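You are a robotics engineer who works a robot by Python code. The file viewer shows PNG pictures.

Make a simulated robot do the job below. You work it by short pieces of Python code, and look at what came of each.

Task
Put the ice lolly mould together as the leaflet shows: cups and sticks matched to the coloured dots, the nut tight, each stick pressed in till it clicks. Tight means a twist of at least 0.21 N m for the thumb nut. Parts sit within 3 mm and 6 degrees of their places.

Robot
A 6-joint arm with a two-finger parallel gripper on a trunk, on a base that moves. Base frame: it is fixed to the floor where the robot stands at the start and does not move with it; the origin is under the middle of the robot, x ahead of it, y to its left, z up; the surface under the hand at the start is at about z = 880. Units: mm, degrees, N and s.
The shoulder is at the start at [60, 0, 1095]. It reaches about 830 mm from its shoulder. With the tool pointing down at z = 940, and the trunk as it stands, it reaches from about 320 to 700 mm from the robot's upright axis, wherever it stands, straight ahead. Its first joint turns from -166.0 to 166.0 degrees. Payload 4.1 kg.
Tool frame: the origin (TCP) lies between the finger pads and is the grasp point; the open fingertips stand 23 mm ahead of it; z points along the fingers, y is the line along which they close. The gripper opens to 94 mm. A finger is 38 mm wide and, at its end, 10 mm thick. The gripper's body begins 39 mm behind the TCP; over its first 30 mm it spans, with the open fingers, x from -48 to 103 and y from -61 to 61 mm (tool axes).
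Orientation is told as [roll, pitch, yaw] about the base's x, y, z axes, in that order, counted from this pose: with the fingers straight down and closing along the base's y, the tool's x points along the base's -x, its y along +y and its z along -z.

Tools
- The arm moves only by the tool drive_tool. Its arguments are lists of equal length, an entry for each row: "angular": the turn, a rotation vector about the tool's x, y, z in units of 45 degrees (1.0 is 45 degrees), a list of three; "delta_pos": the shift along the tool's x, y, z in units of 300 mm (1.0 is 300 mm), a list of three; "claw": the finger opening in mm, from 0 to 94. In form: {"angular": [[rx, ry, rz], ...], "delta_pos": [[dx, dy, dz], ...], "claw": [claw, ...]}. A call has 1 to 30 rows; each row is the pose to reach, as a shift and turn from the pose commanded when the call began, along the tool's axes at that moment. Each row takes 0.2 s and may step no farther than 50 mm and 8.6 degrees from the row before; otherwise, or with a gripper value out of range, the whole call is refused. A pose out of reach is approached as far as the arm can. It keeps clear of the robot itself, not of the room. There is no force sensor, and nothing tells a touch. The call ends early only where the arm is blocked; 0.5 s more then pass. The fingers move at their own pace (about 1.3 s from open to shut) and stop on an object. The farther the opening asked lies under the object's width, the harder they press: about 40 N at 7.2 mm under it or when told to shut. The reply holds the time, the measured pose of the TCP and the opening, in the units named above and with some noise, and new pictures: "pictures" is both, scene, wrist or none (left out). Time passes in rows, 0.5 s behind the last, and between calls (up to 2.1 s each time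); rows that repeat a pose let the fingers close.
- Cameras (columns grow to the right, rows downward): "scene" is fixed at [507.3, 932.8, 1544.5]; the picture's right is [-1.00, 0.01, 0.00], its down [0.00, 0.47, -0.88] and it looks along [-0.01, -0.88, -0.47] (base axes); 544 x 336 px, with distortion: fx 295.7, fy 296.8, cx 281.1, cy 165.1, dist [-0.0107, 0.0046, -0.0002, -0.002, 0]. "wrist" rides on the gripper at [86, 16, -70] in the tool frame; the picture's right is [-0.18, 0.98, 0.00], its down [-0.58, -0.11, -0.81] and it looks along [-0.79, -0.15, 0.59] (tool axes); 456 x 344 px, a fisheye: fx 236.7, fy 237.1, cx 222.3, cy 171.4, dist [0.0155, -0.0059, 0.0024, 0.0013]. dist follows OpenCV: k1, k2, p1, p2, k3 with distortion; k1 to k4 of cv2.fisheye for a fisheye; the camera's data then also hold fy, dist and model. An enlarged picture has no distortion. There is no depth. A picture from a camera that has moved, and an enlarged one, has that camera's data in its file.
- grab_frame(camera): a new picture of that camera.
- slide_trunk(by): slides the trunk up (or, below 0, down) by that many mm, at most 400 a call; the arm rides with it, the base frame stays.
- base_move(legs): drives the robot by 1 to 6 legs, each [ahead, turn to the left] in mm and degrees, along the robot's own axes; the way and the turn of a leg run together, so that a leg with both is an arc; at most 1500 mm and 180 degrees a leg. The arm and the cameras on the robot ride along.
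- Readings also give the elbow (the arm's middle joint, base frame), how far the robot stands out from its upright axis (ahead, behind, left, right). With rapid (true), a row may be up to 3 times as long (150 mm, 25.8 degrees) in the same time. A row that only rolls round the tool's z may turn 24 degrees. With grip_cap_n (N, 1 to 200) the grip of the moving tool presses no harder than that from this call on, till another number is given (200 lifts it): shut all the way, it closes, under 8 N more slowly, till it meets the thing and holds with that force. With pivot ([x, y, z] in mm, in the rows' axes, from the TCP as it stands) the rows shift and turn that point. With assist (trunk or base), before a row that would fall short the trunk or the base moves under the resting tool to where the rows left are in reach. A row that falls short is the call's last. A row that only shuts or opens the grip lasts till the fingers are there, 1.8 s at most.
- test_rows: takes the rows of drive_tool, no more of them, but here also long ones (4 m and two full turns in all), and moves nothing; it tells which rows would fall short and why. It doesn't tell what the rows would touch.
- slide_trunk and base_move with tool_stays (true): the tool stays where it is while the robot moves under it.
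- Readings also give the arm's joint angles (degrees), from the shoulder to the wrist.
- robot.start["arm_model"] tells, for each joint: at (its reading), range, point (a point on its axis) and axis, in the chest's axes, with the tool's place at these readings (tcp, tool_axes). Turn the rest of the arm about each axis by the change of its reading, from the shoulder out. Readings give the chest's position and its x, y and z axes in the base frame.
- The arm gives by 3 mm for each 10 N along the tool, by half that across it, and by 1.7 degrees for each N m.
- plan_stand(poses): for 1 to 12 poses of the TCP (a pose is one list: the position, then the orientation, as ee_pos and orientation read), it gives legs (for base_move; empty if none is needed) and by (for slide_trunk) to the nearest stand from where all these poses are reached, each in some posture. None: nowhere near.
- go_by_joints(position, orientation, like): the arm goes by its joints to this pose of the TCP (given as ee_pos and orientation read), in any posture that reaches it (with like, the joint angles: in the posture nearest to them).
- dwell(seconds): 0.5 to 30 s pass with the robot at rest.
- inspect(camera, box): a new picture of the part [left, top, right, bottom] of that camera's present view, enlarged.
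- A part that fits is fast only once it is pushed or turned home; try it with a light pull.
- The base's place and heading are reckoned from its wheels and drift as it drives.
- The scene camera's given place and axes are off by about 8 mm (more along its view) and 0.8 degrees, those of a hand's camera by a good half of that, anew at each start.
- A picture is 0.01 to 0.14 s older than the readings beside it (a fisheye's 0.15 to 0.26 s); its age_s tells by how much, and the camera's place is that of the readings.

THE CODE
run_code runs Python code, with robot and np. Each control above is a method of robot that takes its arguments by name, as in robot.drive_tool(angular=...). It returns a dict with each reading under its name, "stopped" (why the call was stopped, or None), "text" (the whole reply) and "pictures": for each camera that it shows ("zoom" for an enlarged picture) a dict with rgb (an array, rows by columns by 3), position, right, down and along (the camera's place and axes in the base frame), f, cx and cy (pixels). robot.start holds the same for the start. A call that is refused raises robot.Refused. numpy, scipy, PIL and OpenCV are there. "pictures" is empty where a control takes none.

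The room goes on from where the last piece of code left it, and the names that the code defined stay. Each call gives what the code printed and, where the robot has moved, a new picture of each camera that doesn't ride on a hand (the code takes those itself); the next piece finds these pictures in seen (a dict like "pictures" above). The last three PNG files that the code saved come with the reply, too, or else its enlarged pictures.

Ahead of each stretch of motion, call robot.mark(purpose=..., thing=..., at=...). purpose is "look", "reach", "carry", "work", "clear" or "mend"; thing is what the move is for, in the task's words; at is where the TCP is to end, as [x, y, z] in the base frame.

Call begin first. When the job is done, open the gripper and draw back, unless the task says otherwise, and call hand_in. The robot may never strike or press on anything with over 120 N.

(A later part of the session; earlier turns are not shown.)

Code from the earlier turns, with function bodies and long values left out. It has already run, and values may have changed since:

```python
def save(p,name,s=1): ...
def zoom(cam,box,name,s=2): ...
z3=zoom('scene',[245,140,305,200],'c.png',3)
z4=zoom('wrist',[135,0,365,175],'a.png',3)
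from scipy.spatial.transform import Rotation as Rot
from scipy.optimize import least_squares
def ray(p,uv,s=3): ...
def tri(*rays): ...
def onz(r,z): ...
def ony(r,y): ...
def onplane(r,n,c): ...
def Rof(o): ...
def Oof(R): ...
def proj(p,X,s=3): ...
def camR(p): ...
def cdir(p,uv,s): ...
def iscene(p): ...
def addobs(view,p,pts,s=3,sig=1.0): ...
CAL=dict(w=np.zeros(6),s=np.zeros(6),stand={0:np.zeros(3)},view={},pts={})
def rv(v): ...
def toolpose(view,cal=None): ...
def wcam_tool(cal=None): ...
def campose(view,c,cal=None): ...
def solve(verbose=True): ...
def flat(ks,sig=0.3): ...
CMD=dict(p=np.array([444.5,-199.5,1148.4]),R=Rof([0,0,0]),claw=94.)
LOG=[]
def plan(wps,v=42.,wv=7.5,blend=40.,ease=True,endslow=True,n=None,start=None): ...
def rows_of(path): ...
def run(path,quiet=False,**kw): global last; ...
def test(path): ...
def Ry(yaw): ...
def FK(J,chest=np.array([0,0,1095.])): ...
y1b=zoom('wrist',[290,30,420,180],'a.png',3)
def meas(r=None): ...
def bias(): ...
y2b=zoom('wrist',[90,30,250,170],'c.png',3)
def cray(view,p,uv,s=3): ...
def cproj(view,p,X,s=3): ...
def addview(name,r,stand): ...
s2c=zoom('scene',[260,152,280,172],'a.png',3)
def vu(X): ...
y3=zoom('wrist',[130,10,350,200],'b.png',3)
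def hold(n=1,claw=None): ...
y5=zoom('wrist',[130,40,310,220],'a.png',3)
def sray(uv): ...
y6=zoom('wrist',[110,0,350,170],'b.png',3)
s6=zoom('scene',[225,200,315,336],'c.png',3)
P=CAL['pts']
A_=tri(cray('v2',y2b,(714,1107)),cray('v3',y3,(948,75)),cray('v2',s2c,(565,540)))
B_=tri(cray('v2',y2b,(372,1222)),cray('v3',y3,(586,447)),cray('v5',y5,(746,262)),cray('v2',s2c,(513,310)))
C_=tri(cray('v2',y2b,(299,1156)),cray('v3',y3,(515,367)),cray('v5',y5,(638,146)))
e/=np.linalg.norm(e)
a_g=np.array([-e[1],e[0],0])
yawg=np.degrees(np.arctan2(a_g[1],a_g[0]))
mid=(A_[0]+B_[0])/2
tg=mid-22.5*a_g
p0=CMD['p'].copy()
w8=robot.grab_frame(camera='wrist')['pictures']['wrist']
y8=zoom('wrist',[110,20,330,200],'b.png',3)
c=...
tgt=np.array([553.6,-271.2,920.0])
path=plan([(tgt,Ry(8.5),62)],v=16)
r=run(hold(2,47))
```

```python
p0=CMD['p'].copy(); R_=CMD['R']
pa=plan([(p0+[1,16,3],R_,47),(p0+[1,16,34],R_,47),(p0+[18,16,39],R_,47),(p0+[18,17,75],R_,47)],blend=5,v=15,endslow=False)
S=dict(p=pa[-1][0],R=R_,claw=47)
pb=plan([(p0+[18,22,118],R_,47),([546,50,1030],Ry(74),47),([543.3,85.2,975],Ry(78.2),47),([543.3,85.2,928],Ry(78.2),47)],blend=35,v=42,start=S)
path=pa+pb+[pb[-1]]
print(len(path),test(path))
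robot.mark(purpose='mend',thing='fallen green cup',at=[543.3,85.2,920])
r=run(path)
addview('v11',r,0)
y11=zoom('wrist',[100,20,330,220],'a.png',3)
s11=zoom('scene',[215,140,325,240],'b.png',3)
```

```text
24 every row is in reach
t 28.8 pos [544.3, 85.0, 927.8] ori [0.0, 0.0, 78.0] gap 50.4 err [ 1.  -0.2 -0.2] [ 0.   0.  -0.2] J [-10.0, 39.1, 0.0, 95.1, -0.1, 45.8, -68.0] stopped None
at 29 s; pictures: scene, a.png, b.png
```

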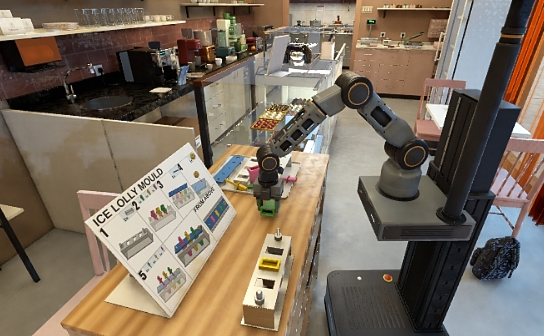

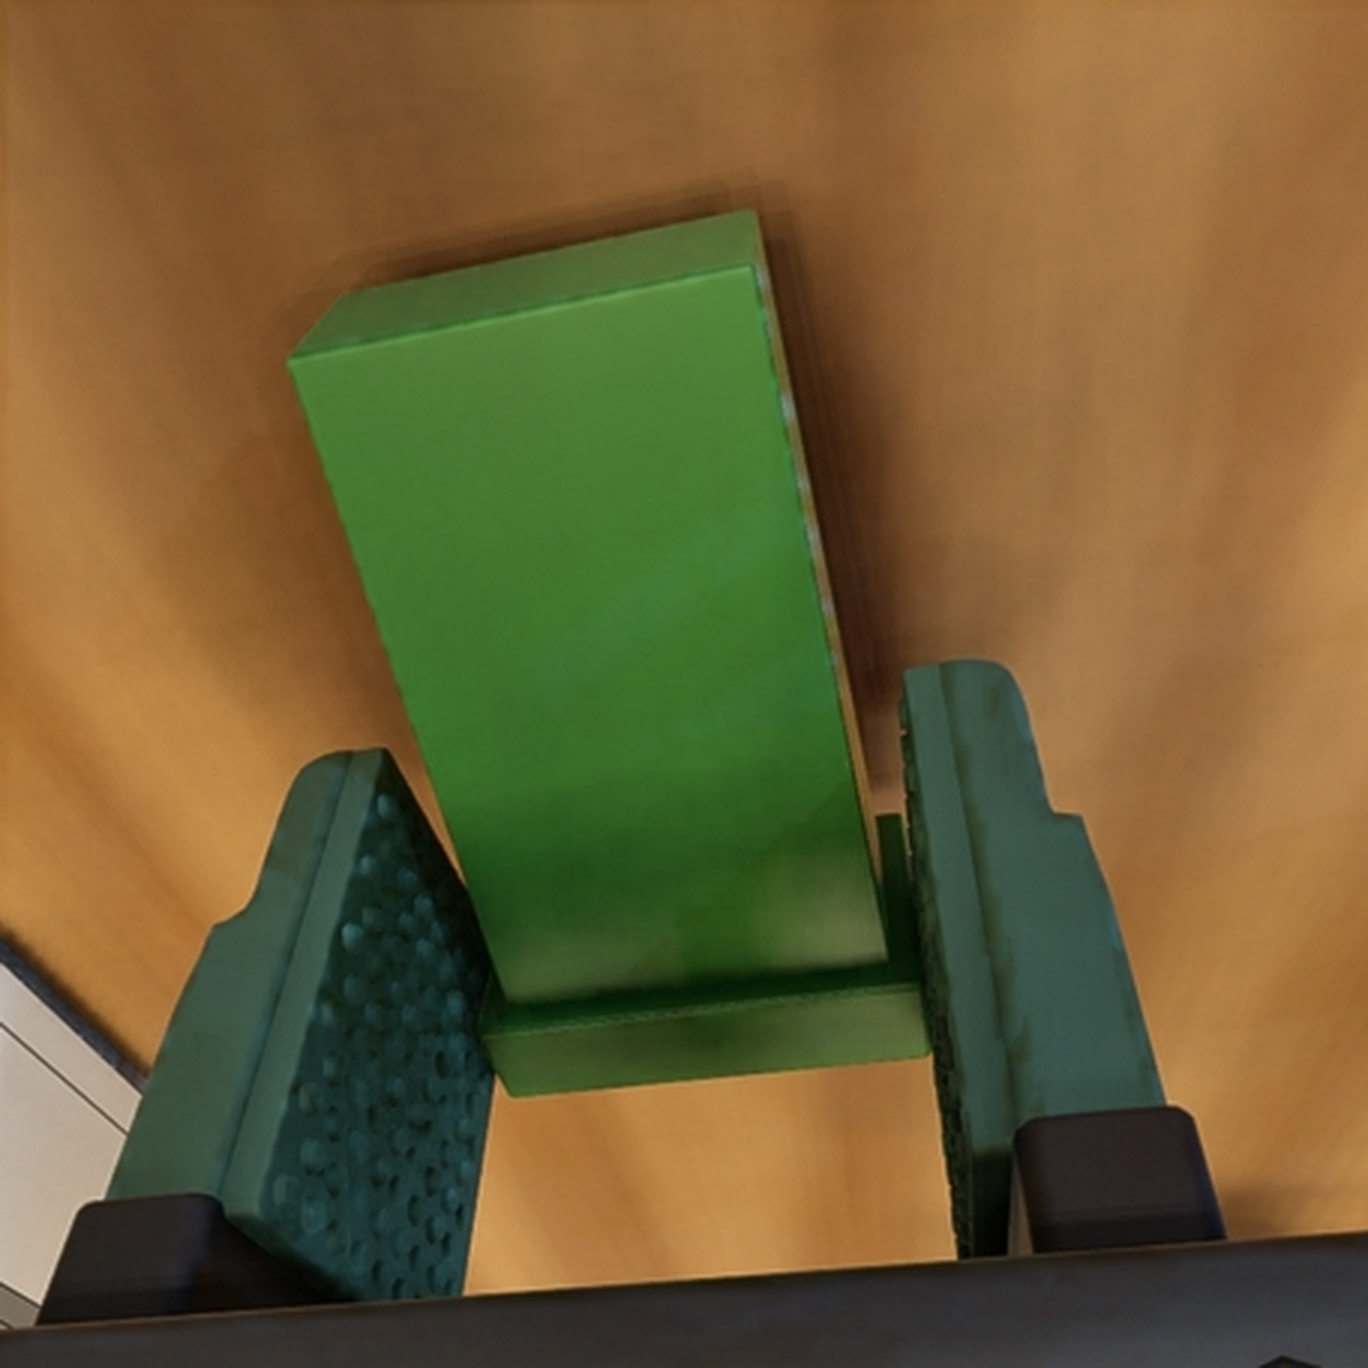

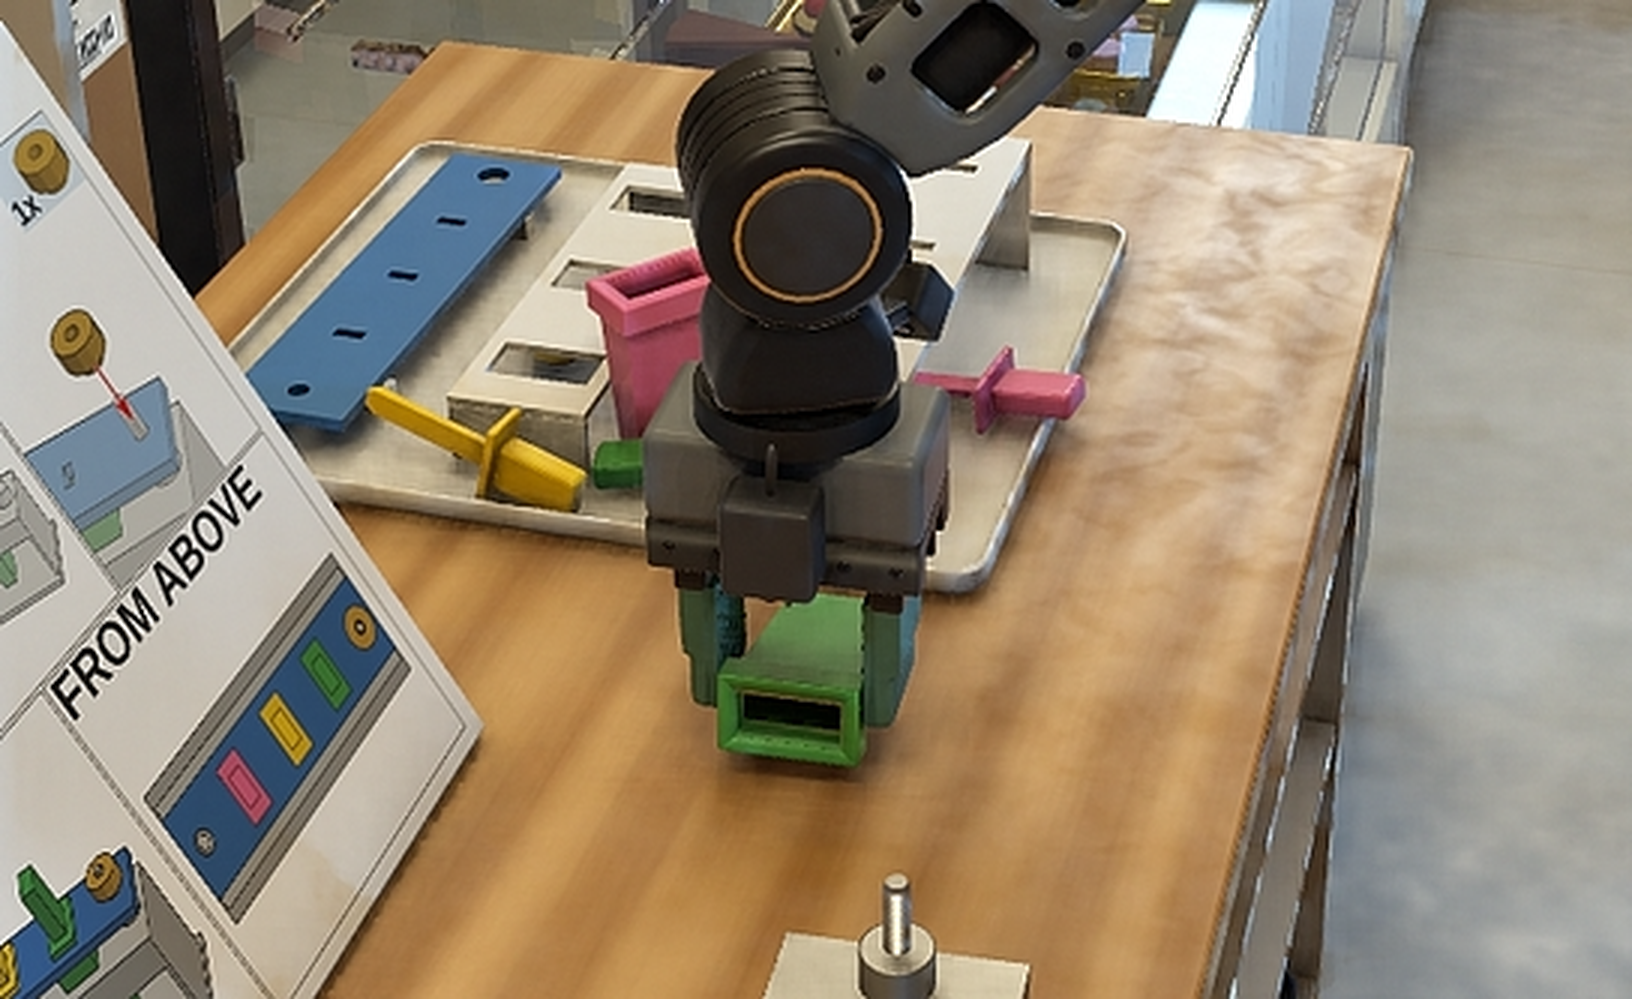

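```python
def fitpose(model,obs,p0,R0_,intool=False,dims=None,prior=None,verbose=True):
    """model(dims)->dict of points; obs: (view,pic,{key:uv},scale)"""
    d0=np.array([v[0] for v in dims.values()]) if dims else np.zeros(0); ds=np.array([v[1] for v in dims.values()]) if dims else np.zeros(0)
    keys=[(v,k) for v,_,pts,_ in obs for k in pts]
    def res(x,only=False):
        M=model(dict(zip(dims,x[6:])) if dims else {}); R=rv(x[3:6])@R0_; out=[]
        for v,pic,pts,s in obs:
            o,Rc=campose(v,'s' if iscene(pic) else 'w'); tp,tR=toolpose(v)
            for k,uv in pts.items():
                X=x[:3]+R@np.array(M[k],float)
                if intool: X=tp+tR@X
                d=Rc@cdir(pic,uv,s); q=X-o; out.append((q-d*(q@d))/0.4)
        if only: return out
        out.append((x[6:]-d0)/ds)
        if prior: out.append(np.atleast_1d(prior(x[:3],R)))
        return np.concatenate(out)
    sol=least_squares(res,np.concatenate([p0,np.zeros(3),d0]),loss='soft_l1',f_scale=2)
    x=sol.x; e=[round(float(np.linalg.norm(a)*.4),1) for a in res(x,True)]; sd=np.sqrt(np.diag(np.linalg.pinv(sol.jac.T@sol.jac)))
    D=dict(zip(dims,np.round(x[6:],2).tolist())) if dims else {}
    if verbose: print('fit p',x[:3],'+-',sd[:3],np.degrees(sd[3:6]),'res',e,D)
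    return x[:3],rv(x[3:6])@R0_,D
def cupmodel(D):
    W=D.get('W',25.4);N=D.get('N',15.4);H=D.get('H',78.3);w=D.get('w',17.5);n=D.get('n',8.5);M={}
    for sw,a in((1,'+'),(-1,'-')):
        for sn,b in((1,'+'),(-1,'-')):
            M['t'+a+b]=(sw*W,sn*N,0); M['r'+a+b]=(sw*W,sn*N,-12); M['b'+a+b]=(sw*w,sn*n,-H)
    return M
# cup frame: x wide, y = n (thin), z = a (up the cup). in the tool: a=-x_t, n=-z_t, wide = n x a
n_=np.array([0,0,-1.]); a_=np.array([-1.,0,0]); Rc0=np.array([np.cross(n_,a_),n_,a_]).T; print(Rc0[:,0])
pc,Rc_,D=fitpose(cupmodel,[('v11',y11,{'b-+':(288,361),'b++':(755,264),'b--':(345,294),'b+-':(754,209),'t-+':(512,1097),'t++':(932,1055),'r-+':(481,1035),'r++':(921,985)},3),('v11',s11,{'t-+':(719,671),'t++':(863,682),'t--':(718,754),'t+-':(861,768)},3)],np.array([-22,0,22.]),Rc0,True,dims=dict(w=(17.5,2),n=(8.5,2),W=(25.4,.3)))
print(Rc_); tp,tR=toolpose('v11'); M=cupmodel(D)
for k in('r+-','r--','b+-','b--','t++'): print(k,tp+tR@(pc+Rc_@np.array(M[k])))
print('table',tri(cray('v0',z3,(107,70)),cray('v0',z4,(125,1200))),tri(cray('v6',y6,(1066,1060)),cray('v6',s6,(85,864))),tri(cray('v1',y1b,(628,1332)),cray('v0',z3,(0,0)))[1], tri(cray('v6',y6,(18,1142)),cray('v6',s6,(568,97))))
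```

```text
[0. 1. 0.]
fit p [-24.11   0.73  19.29] +- [0.25 0.17 0.32] [0.41 1.12 0.32] res [0.7, 1.1, 0.7, 0.3, 0.7, 0.8, 0.4, 0.7, 0.7, 1.6, 0.6, 0.6] {'w': 18.23, 'n': 8.83, 'W': 25.3}
[[ 0.02  0.19 -0.98]
 [ 1.   -0.02  0.02]
 [-0.02 -0.98 -0.19]]
r+- [521.78 104.74 892.01]
r-- [571.51  95.45 891.13]
b+- [516.44  38.23 885.97]
b-- [552.27  31.53 885.34]
t++ [523.44 110.58 924.5 ]
table (array([ 737.9 , -428.66,  915.59]), [7.6, 7.6]) (array([769.48, 485.92, 884.44]), [0.4, 0.4]) [59.7, 59.7] (array([663.1 ,  74.  , 879.19]), [0.9, 0.9])
at 29 s; pictures: none, as the robot has not moved
```

```python
ur=np.array([np.sin(np.radians(11.8)),np.cos(np.radians(11.8)),0]); vr=np.array([ur[1],-ur[0],0]); ez=np.array([0,0,1.])
def tilt(R,deg): return R@rv([0,np.radians(deg),0])
p0=CMD['p'].copy(); R_=CMD['R']
pd=p0-[0,0,9.5]
path=[(p0-[0,0,6],R_,47),(pd,R_,47),(pd,R_,63),(pd,R_,63)]
top=tp+tR@pc; top[2]=896.7; top+=ur*0.5
al=np.radians(5.7); a_w=ur*np.cos(al)+ez*np.sin(al); n_w=-ur*np.sin(al)+ez*np.cos(al)
tg=top+6*a_w+18.5*n_w; tg-=vr*((tg-p0)@vr); print(top,tg)
path+=plan([(tg,tilt(R_,45),63)],start=dict(p=pd,R=R_,claw=63)); path+=[path[-1]]
print(len(path),test(path))
r=run(path)
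addview('v12',r,0)
y12=zoom('wrist',[100,0,330,220],'a.png',3)
s12=zoom('scene',[235,170,305,240],'b.png',3)
```

```text
[548.68 109.29 896.7 ] [549.19 113.41 915.7 ]
13 every row is in reach
t 32.1 pos [549.1, 113.7, 914.8] ori [0.0, 45.2, 78.4] gap 63.2 err [-0.09  0.29 -0.9 ] [-0.2   0.04  0.2 ] J [-24.7, 58.2, 0.0, 71.7, -35.1, 82.5, -38.5] stopped None
at 32 s; pictures: scene, a.png, b.png
```

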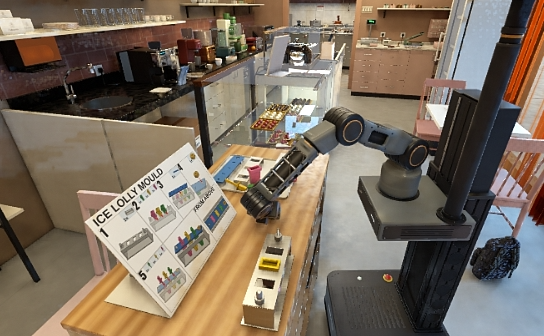

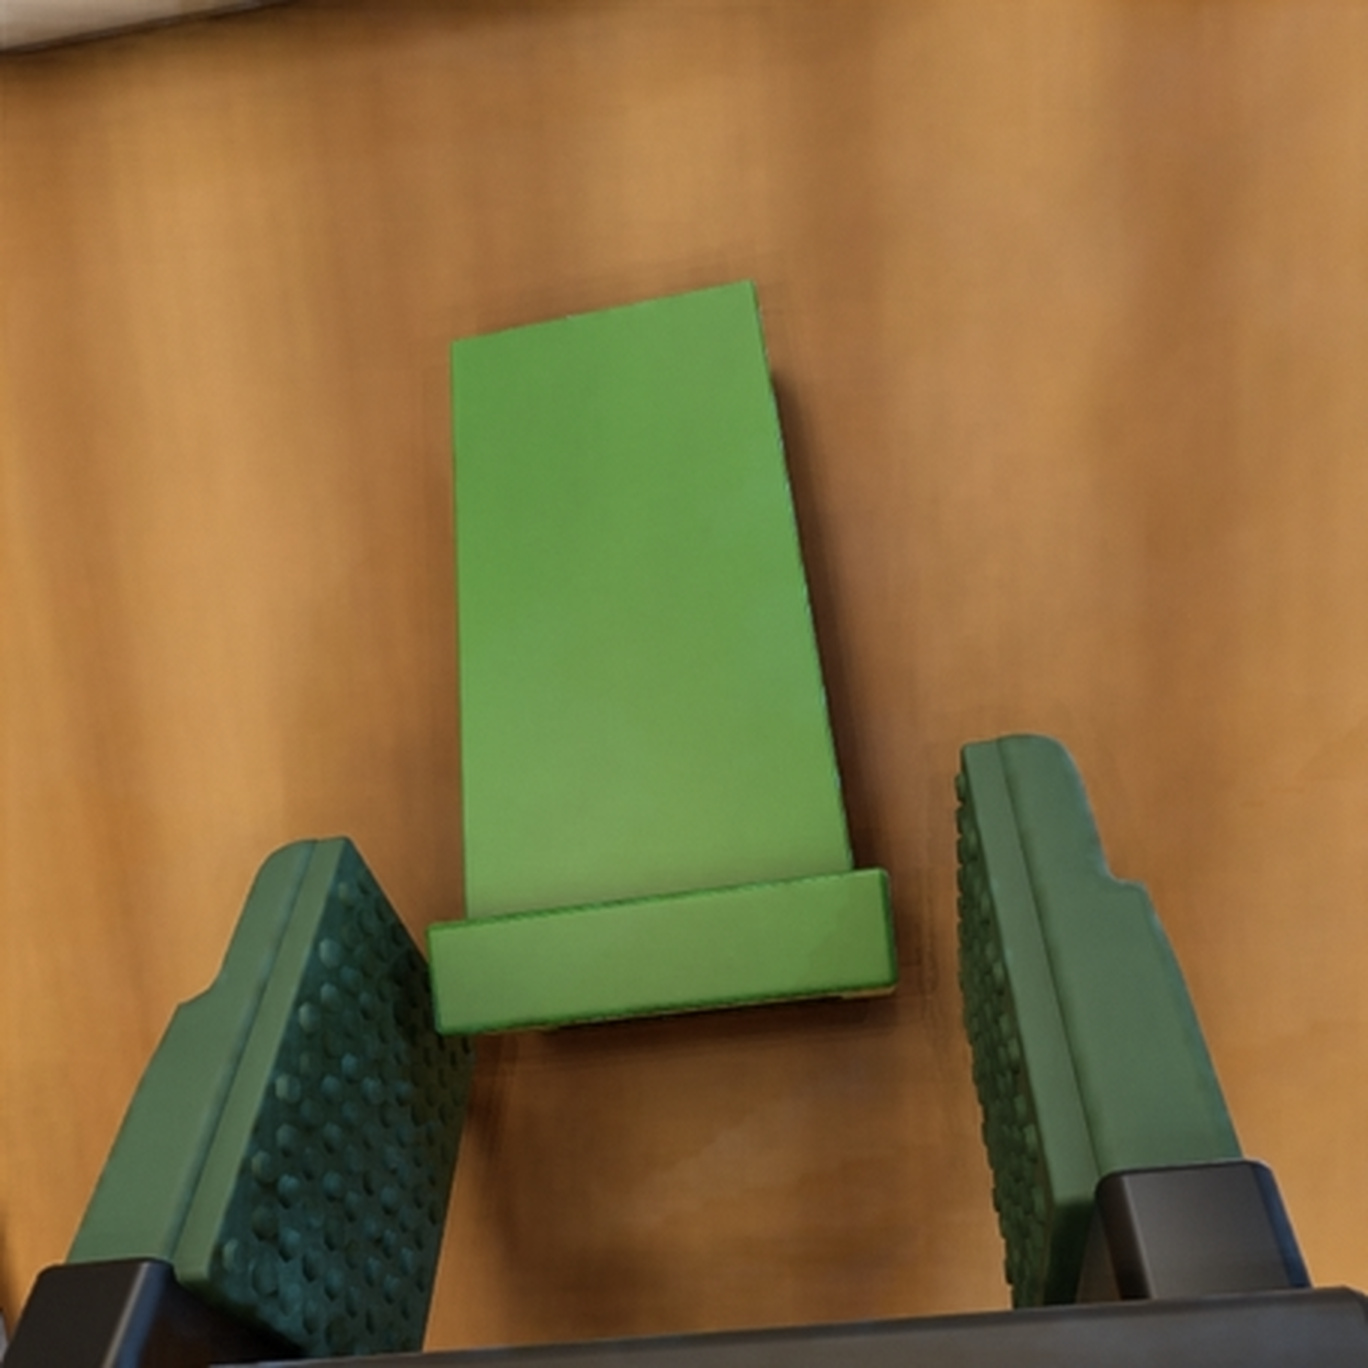

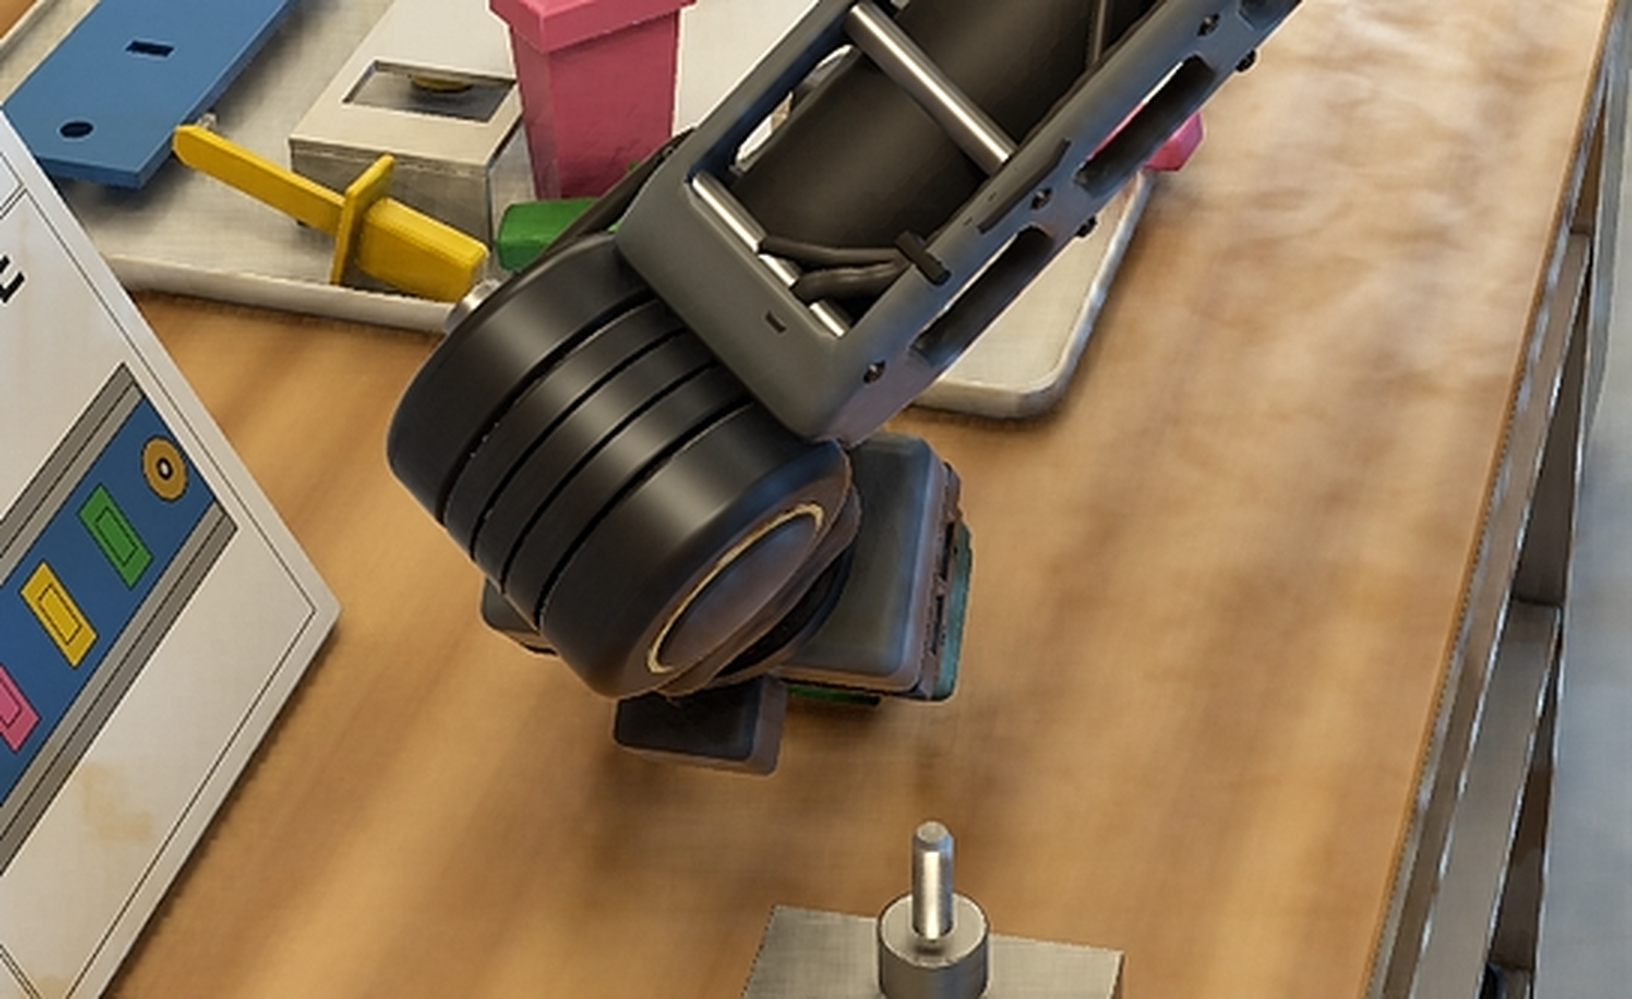

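```python
Rw0=np.array([np.cross(n_w,a_w),n_w,a_w]).T
def restprior(p,R):
    M=cupmodel({'w':18,'n':8.8}); return [((p+R@np.array(M[k]))[2]-880)/0.5 for k in('r+-','r--','b+-','b--')]
pw,Rw,D=fitpose(lambda D:cupmodel({'w':18,'n':8.8}),[('v12',y12,{'b-+':(451,343),'b++':(754,280),'r-+':(427,925),'r++':(888,867),'t-+':(437,1036),'t++':(898,987)},3)],top,Rw0,prior=restprior)
tp,tR=toolpose('v12'); print(Rw,'TCP in cup',Rw.T@(tp-pw),'A',Rw.T@(tp+tR@[-19,0,23]-pw),'B',Rw.T@(tp+tR@[19,0,23]-pw))
```

```text
fit p [549.38 108.93 896.68] +- [0.24 0.19 0.38] [0.41 0.6  0.28] res [0.7, 0.8, 0.4, 0.4, 0.1, 0.2] {}
[[-0.98 -0.02  0.21]
 [ 0.21 -0.11  0.97]
 [ 0.    0.99  0.11]] TCP in cup [ 1.49 17.93  6.6 ] A [  1.34 -11.28   0.5 ] B [  1.17  18.41 -23.23]
at 32 s; pictures: none, as the robot has not moved
```

```python
r=run(hold(2,46))
assert 48.5<r['finger_gap']<52
Rg=tilt(Ry(78.2),-38.7); hg=np.array([520.85,342.46,958.2])
tg=hg-17.9*ur
path=plan([(CMD['p']+[0,0,45],tilt(Ry(78.2),38),46),([tg[0]+6,235,1100],tilt(Ry(78.2),-32),46),([tg[0],tg[1],1098],Rg,46),([tg[0],tg[1],1066],Rg,46)],blend=25,v=40); path+=[path[-1]]
print(len(path),test(path))
robot.mark(purpose='carry',thing='green cup',at=[tg[0],tg[1],990])
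r=run(path)
addview('v13',r,0)
w13=robot.grab_frame(camera='wrist')['pictures']['wrist']; save(w13,'a.png',2)
y13=zoom('wrist',[110,0,330,200],'b.png',3)
s13=zoom('scene',[235,205,305,290],'c.png',3)
```

```text
t 33.5 pos [549.1, 114.0, 914.7] ori [0.0, 45.2, 78.4] gap 50.1 err [-0.09  0.59 -1.  ] [-0.2   0.04  0.2 ] J [-24.7, 58.3, 0.0, 71.6, -35.1, 82.6, -38.5] stopped None
17 every row is in reach
t 37.2 pos [516.5, 325.4, 1064.6] ori [-0.1, -38.5, 78.5] gap 50.1 err [-0.69  0.46 -1.4 ] [-0.21 -0.04  0.24] J [-26.6, 28.4, 0.0, 93.6, 46.8, 42.0, -83.1] stopped None
at 37 s; pictures: scene, a.png, b.png, c.png
```

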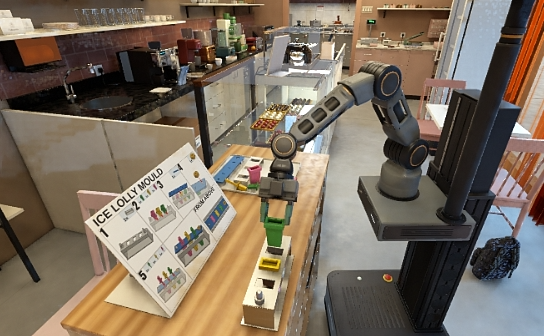

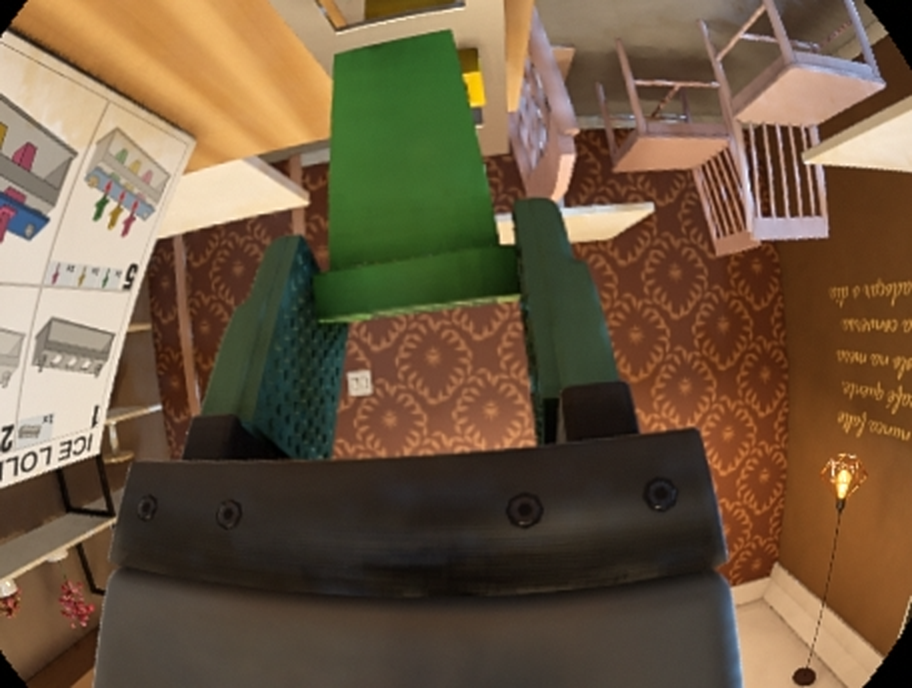

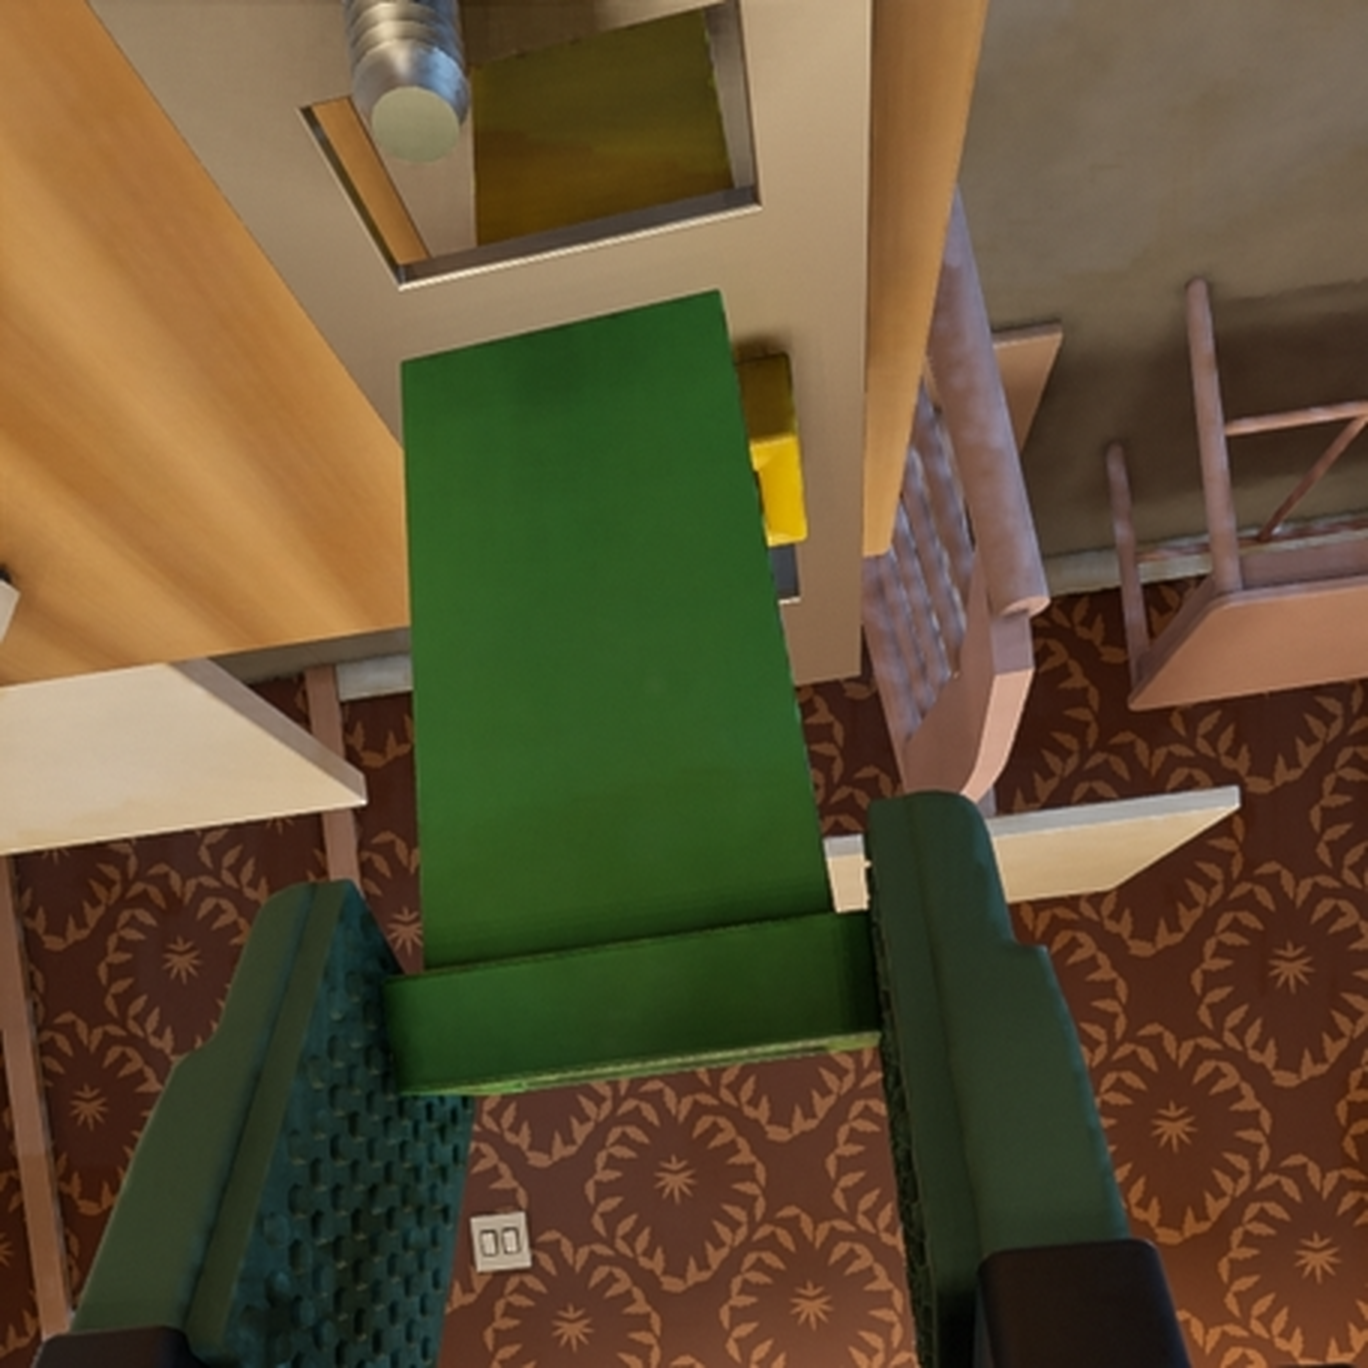

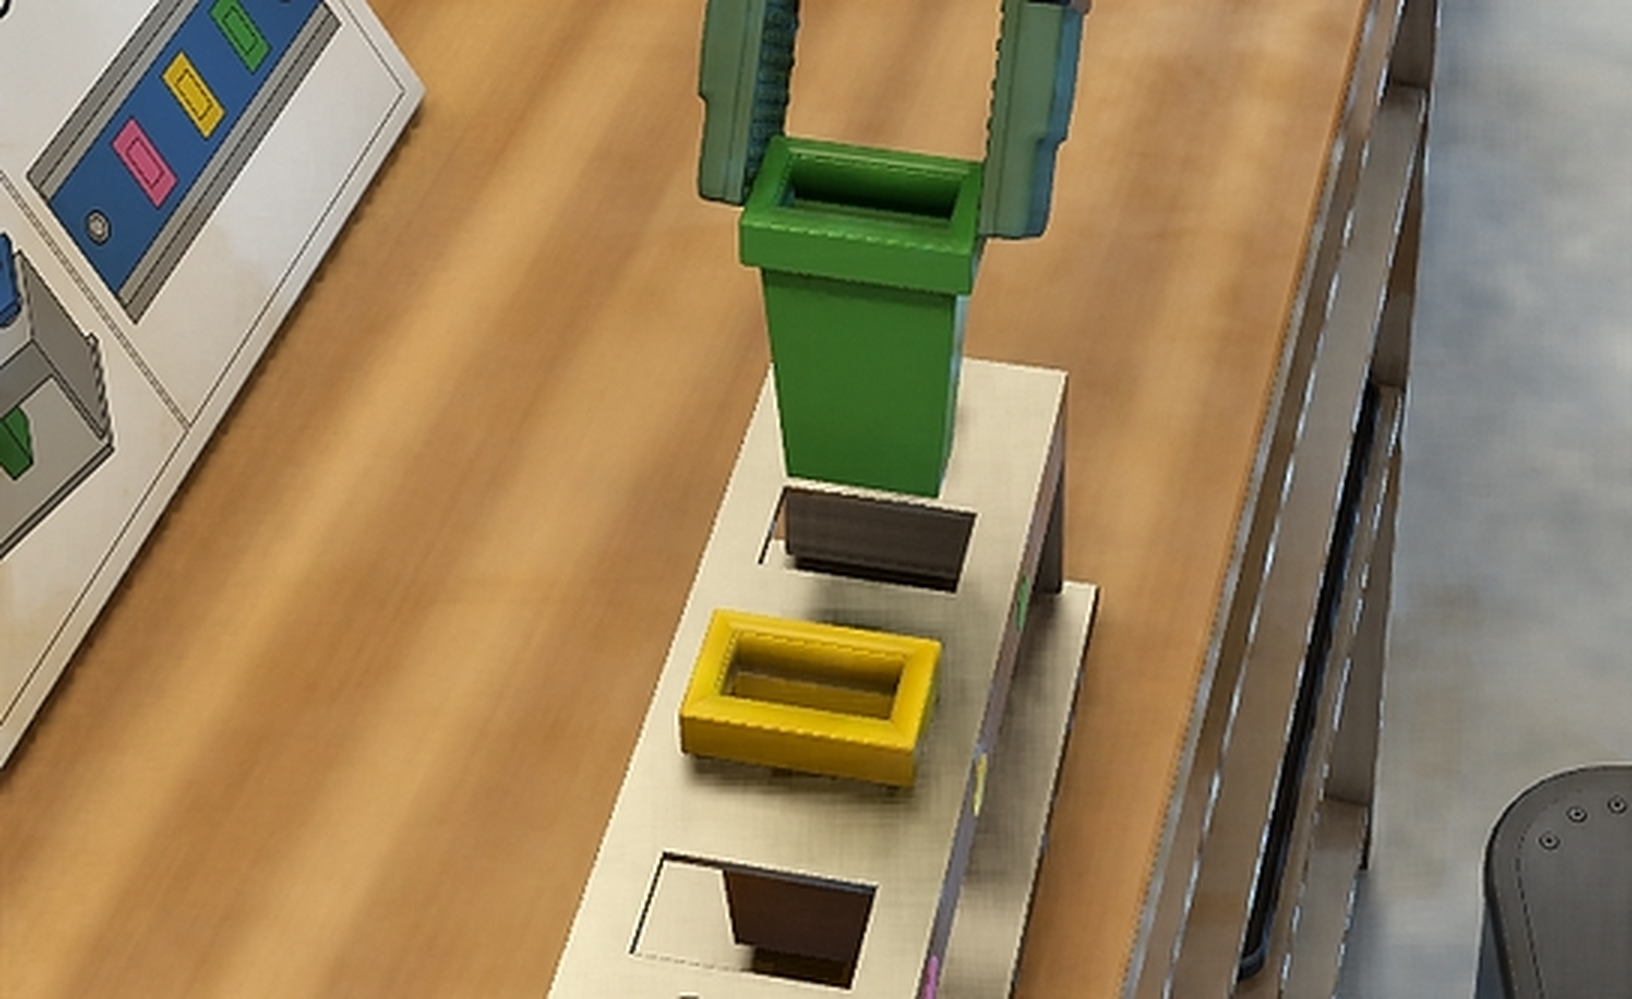

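```python
print('pred',{k:cproj('v13',y13,P[k]).round() for k in('rg+-','rg++','rg-+','stud','rp-+','rt-+')})
addobs('v13',y13,{'rg+-':(299,107),'rg++':(400,290),'rg-+':(763,207),'stud':(414,124),'rp-+':(801,601),'rt-+':(860,676)},sig=1.5)
solve(); P=CAL['pts']; print(CAL['view']['v13'][:3],P['stud'],P['pin'])
hg=np.mean([P['rg'+a] for a in ('++','+-','-+','--')],0)
Rw0=np.array([-vr,-ur,ez]).T
pw,Rw,D=fitpose(lambda D:cupmodel({'w':18,'n':8.8}),[('v13',y13,{'b-+':(401,363),'b++':(720,289),'r-+':(384,980),'t-+':(400,1094)},3),('v13',s13,{'t--':(738,219),'t+-':(976,250),'t-+':(772,135),'r--':(740,266),'r+-':(971,295),'b--':(787,475),'b+-':(936,497)},3)],np.array([520,342,1058.]),Rw0)
print(Rw,'hole',hg,'top',pw,'bottom',pw-78.3*Rw[:,2], 'tool',toolpose('v13')[0])
```

```text
pred {'rg+-': array([306., 130.]), 'rg++': array([405., 305.]), 'rg-+': array([765., 224.]), 'stud': array([422., 148.]), 'rp-+': array([801., 610.]), 'rt-+': array([860., 684.])}
w [-0.45  5.69  5.19] [-0.3   0.56 -0.39] +- [0.48 0.45 0.54] [0.16 0.16 0.11] 
s [1.08 4.04 1.91] [-0.6   0.1   0.09] +- [1.93 1.77 3.24] rms 0.4
stands {0: (array([0., 0.]), np.float64(0.0))}
worst [('v0', 'w', 'tb_-x-y', np.float64(1.2)), ('v1', 's', '1fo-', np.float64(1.2)), ('v0', 's', 'rt++', np.float64(1.2)), ('v0', 's', 'tb_-x-y', np.float64(1.1)), ('v0', 's', 'lb_h1_-x+y', np.float64(1.1)), ('v1', 'w', 'tb_-x-y', np.float64(0.9))]
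[0.11 0.02 0.14] [511.09 293.43 994.46] [552.98 496.34 988.92]
fit p [ 519.55  341.7  1058.95] +- [0.19 0.29 0.21] [0.35 0.26 0.45] res [0.6, 1.0, 0.6, 0.8, 0.6, 0.7, 0.5, 0.4, 0.2, 0.9, 1.2] {}
[[-0.98 -0.19 -0.01]
 [ 0.19 -0.98 -0.01]
 [-0.01 -0.01  1.  ]] hole [521.02 341.81 957.14] top [ 519.55  341.7  1058.95] bottom [520.4  342.17 980.66] tool [ 516.58  325.28 1065.55]
at 37 s; pictures: none, as the robot has not moved
```

```python
tg=CMD['p']+[1.0,0,0]; tg[2]=991.3
path=plan([(tg,Rg,46)],v=17); path+=[path[-1]]
r=run(path)
addview('v14',r,0)
y14=zoom('wrist',[110,20,330,220],'a.png',2)
s14=zoom('scene',[235,215,305,300],'b.png',2)
e=np.array(r['ee_pos'])-CMD['p']
if abs(e).max()<2.5 and not r['stopped']:
    robot.mark(purpose='clear',thing='green cup',at=[tg[0],tg[1]-30,1040])
    r=run(hold(2,60))
    s14b=zoom('scene',[235,215,305,300],'c.png',2)
```

```text
t 38.7 pos [518.3, 325.4, 991.9] ori [-0.1, -38.4, 78.4] gap 50.1 err [0.11 0.46 0.6 ] [-0.31 -0.02  0.14] J [-26.4, 35.8, 0.0, 96.1, 56.2, 36.1, -95.4] stopped None
t 39.7 pos [517.9, 323.2, 991.5] ori [-0.1, -38.8, 78.3] gap 59.9 err [-0.29 -1.74  0.2 ] [ 0.08 -0.1   0.04] J [-26.2, 35.7, 0.0, 96.3, 57.1, 36.2, -96.3] stopped None
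at 40 s; pictures: scene, a.png, b.png, c.png
```

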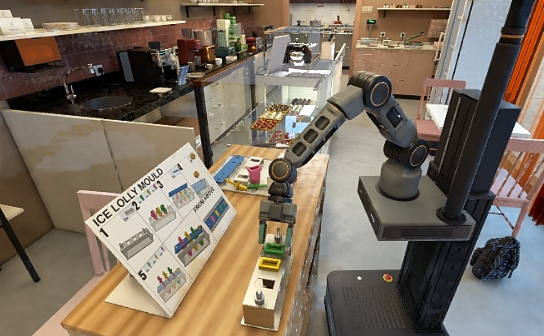

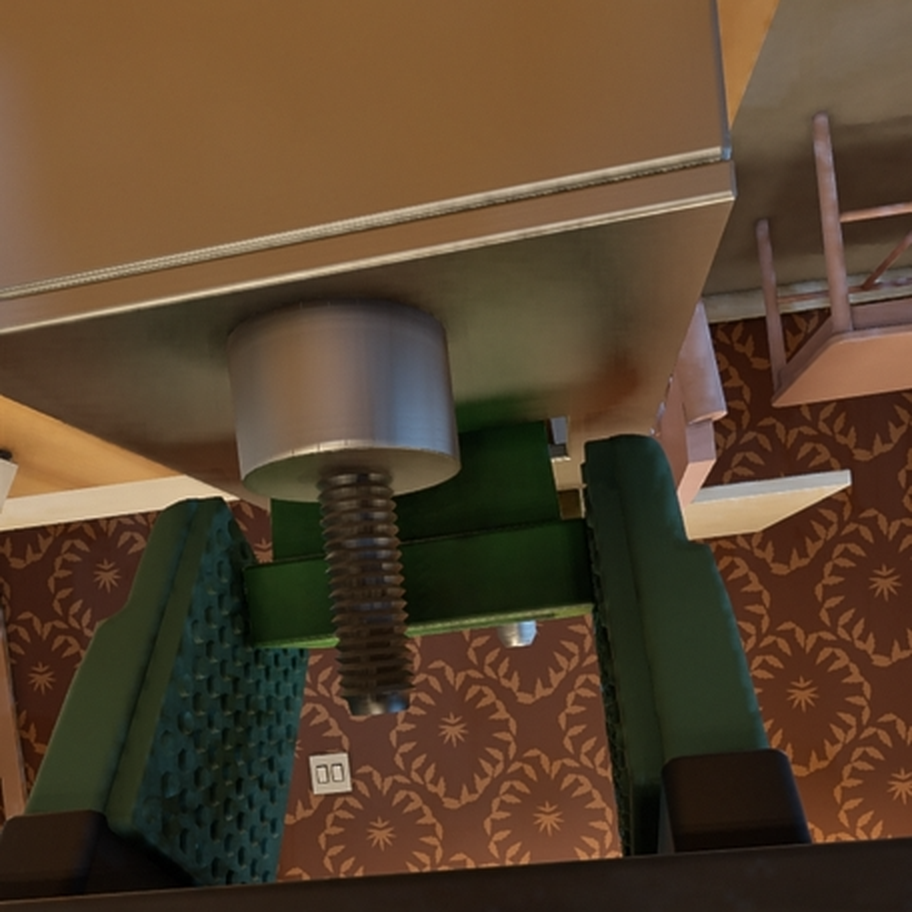

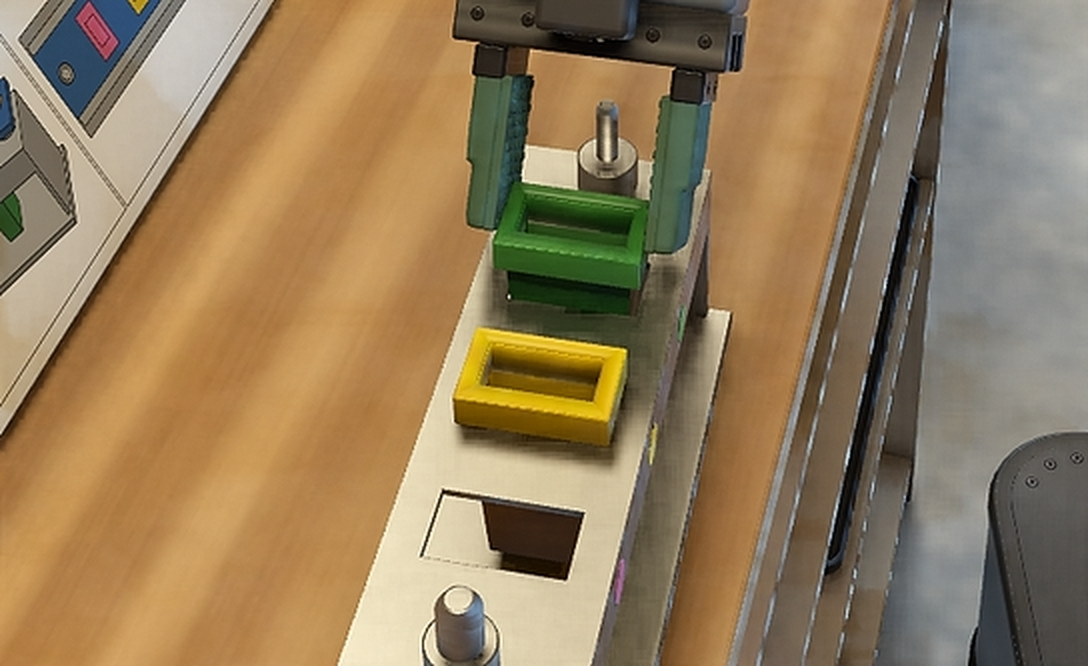

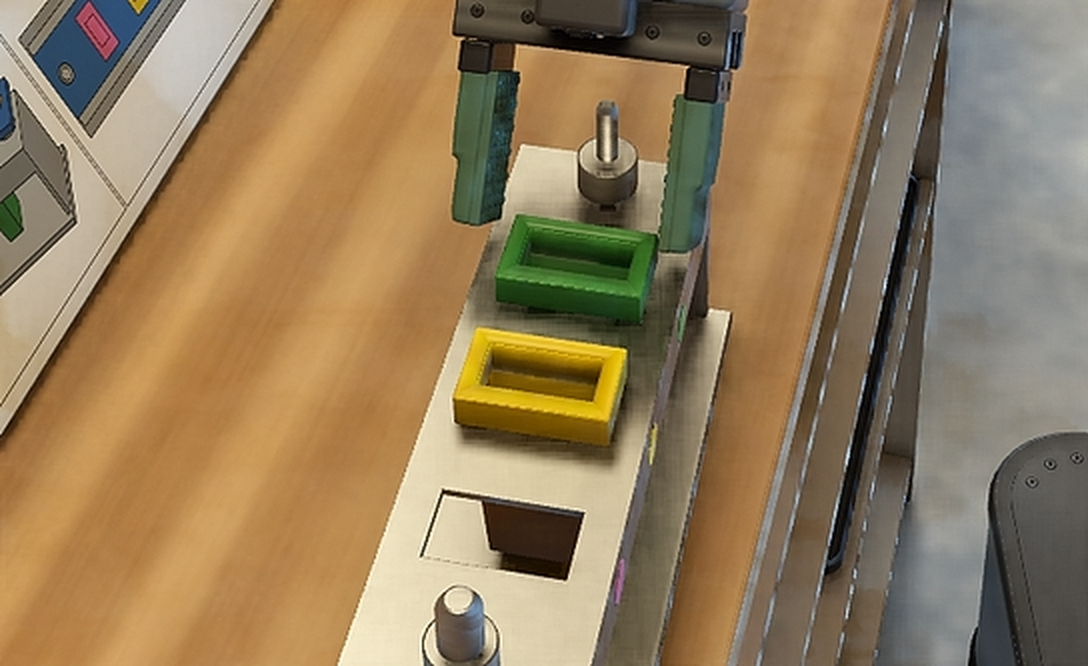

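```python
for t,p,R,e,eo,r_ in LOG:
    pf,Rf=FK(r_['joint angles'])
    print(t,'read-FK',np.array(r_['ee_pos'])-pf,'FK-cmd',pf-p,'rot read-FK',np.degrees(Rot.from_matrix(Rof(r_['orientation'])@Rf.T).as_rotvec()),r_['chest position'],r_['robot x, y, heading'])
s15=zoom('scene',[235,125,305,195],'a.png',3)
```

```text
1.6 read-FK [-0.02 -0.   -0.58] FK-cmd [ 0.32 -1.8   0.38] rot read-FK [ 0.01 -0.08  0.04] [0.3, 1.5, 1095.2] [0.4, -2.6, -0.4]
4.5 read-FK [-0.4  -0.23  0.35] FK-cmd [-0.62  0.39 -2.37] rot read-FK [-0.01 -0.14  0.08] [0.4, 1.5, 1095.2] [0.4, -2.6, -0.4]
6.4 read-FK [ 0.34  0.74 -1.09] FK-cmd [-0.25 -0.29 -1.61] rot read-FK [-0.02 -0.01 -0.16] [0.1, 1.5, 1095.2] [0.4, -2.6, -0.4]
7.4 read-FK [ 0.37  0.75 -0.97] FK-cmd [ 0.13 -0.55 -1.43] rot read-FK [-0.03 -0.01 -0.17] [0.3, 1.4, 1095.2] [0.4, -2.6, -0.4]
9.2 read-FK [ 0.65  0.7  -0.67] FK-cmd [ 0.05 -0.5  -1.93] rot read-FK [-0.08 -0.1  -0.17] [0.3, 1.5, 1095.2] [0.4, -2.6, -0.4]
13.9 read-FK [ 0.12 -0.06  0.2 ] FK-cmd [ 0.28 -0.74  0.4 ] rot read-FK [ 0.09 -0.17 -0.11] [0.3, 1.7, 1095.2] [0.4, -2.6, -0.4]
15.6 read-FK [-0.28 -0.1  -0.09] FK-cmd [-0.42 -0.3   0.19] rot read-FK [ 0.09 -0.17 -0.14] [0.3, 1.7, 1095.2] [0.4, -2.6, -0.4]
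16.7 read-FK [-0.13 -0.12 -0.82] FK-cmd [ 0.43  0.42 -0.18] rot read-FK [ 0.02 -0.1  -0.14] [0.3, 1.7, 1095.2] [0.4, -2.6, -0.4]
21.0 read-FK [0.63 1.57 0.09] FK-cmd [-0.4  -0.16 -0.89] rot read-FK [ 0.02 -0.04 -0.01] [0.3, 1.6, 1095.2] [0.4, -2.6, -0.4]
22.2 read-FK [ 1.22 -0.41  0.08] FK-cmd [ 0.18 -1.39  1.22] rot read-FK [ 0.02 -0.04  0.09] [0.3, 1.5, 1095.2] [0.4, -2.6, -0.4]
23.6 read-FK [ 0.58 -0.24 -0.34] FK-cmd [ 0.82 -1.46  1.74] rot read-FK [-0.    0.09  0.05] [0.3, 1.5, 1095.2] [0.4, -2.6, -0.4]
28.8 read-FK [ 0.02 -0.16 -0.89] FK-cmd [ 0.98 -0.04  0.69] rot read-FK [ 0.07  0.01 -0.08] [0.4, 1.6, 1095.2] [0.4, -2.6, -0.4]
32.1 read-FK [ 0.24 -0.09 -0.84] FK-cmd [-0.34  0.38 -0.06] rot read-FK [-0.1   0.04  0.11] [0.4, 1.7, 1095.2] [0.4, -2.6, -0.4]
33.5 read-FK [ 0.26  0.24 -0.62] FK-cmd [-0.35  0.35 -0.39] rot read-FK [-0.03 -0.02  0.15] [0.3, 1.6, 1095.2] [0.4, -2.6, -0.4]
37.2 read-FK [ 0.06  0.27 -1.63] FK-cmd [-0.75  0.2   0.23] rot read-FK [-0.02  0.04  0.15] [0.3, 1.6, 1095.2] [0.4, -2.6, -0.4]
38.7 read-FK [0.15 1.2  1.48] FK-cmd [-0.04 -0.74 -0.88] rot read-FK [-0.03 -0.1  -0.04] [0.3, 1.7, 1095.2] [0.4, -2.6, -0.4]
39.7 read-FK [-0.62 -0.26  0.27] FK-cmd [ 0.33 -1.48 -0.07] rot read-FK [-0.11 -0.09 -0.11] [0.3, 1.6, 1095.2] [0.4, -2.6, -0.4]
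at 40 s; pictures: a.png
```

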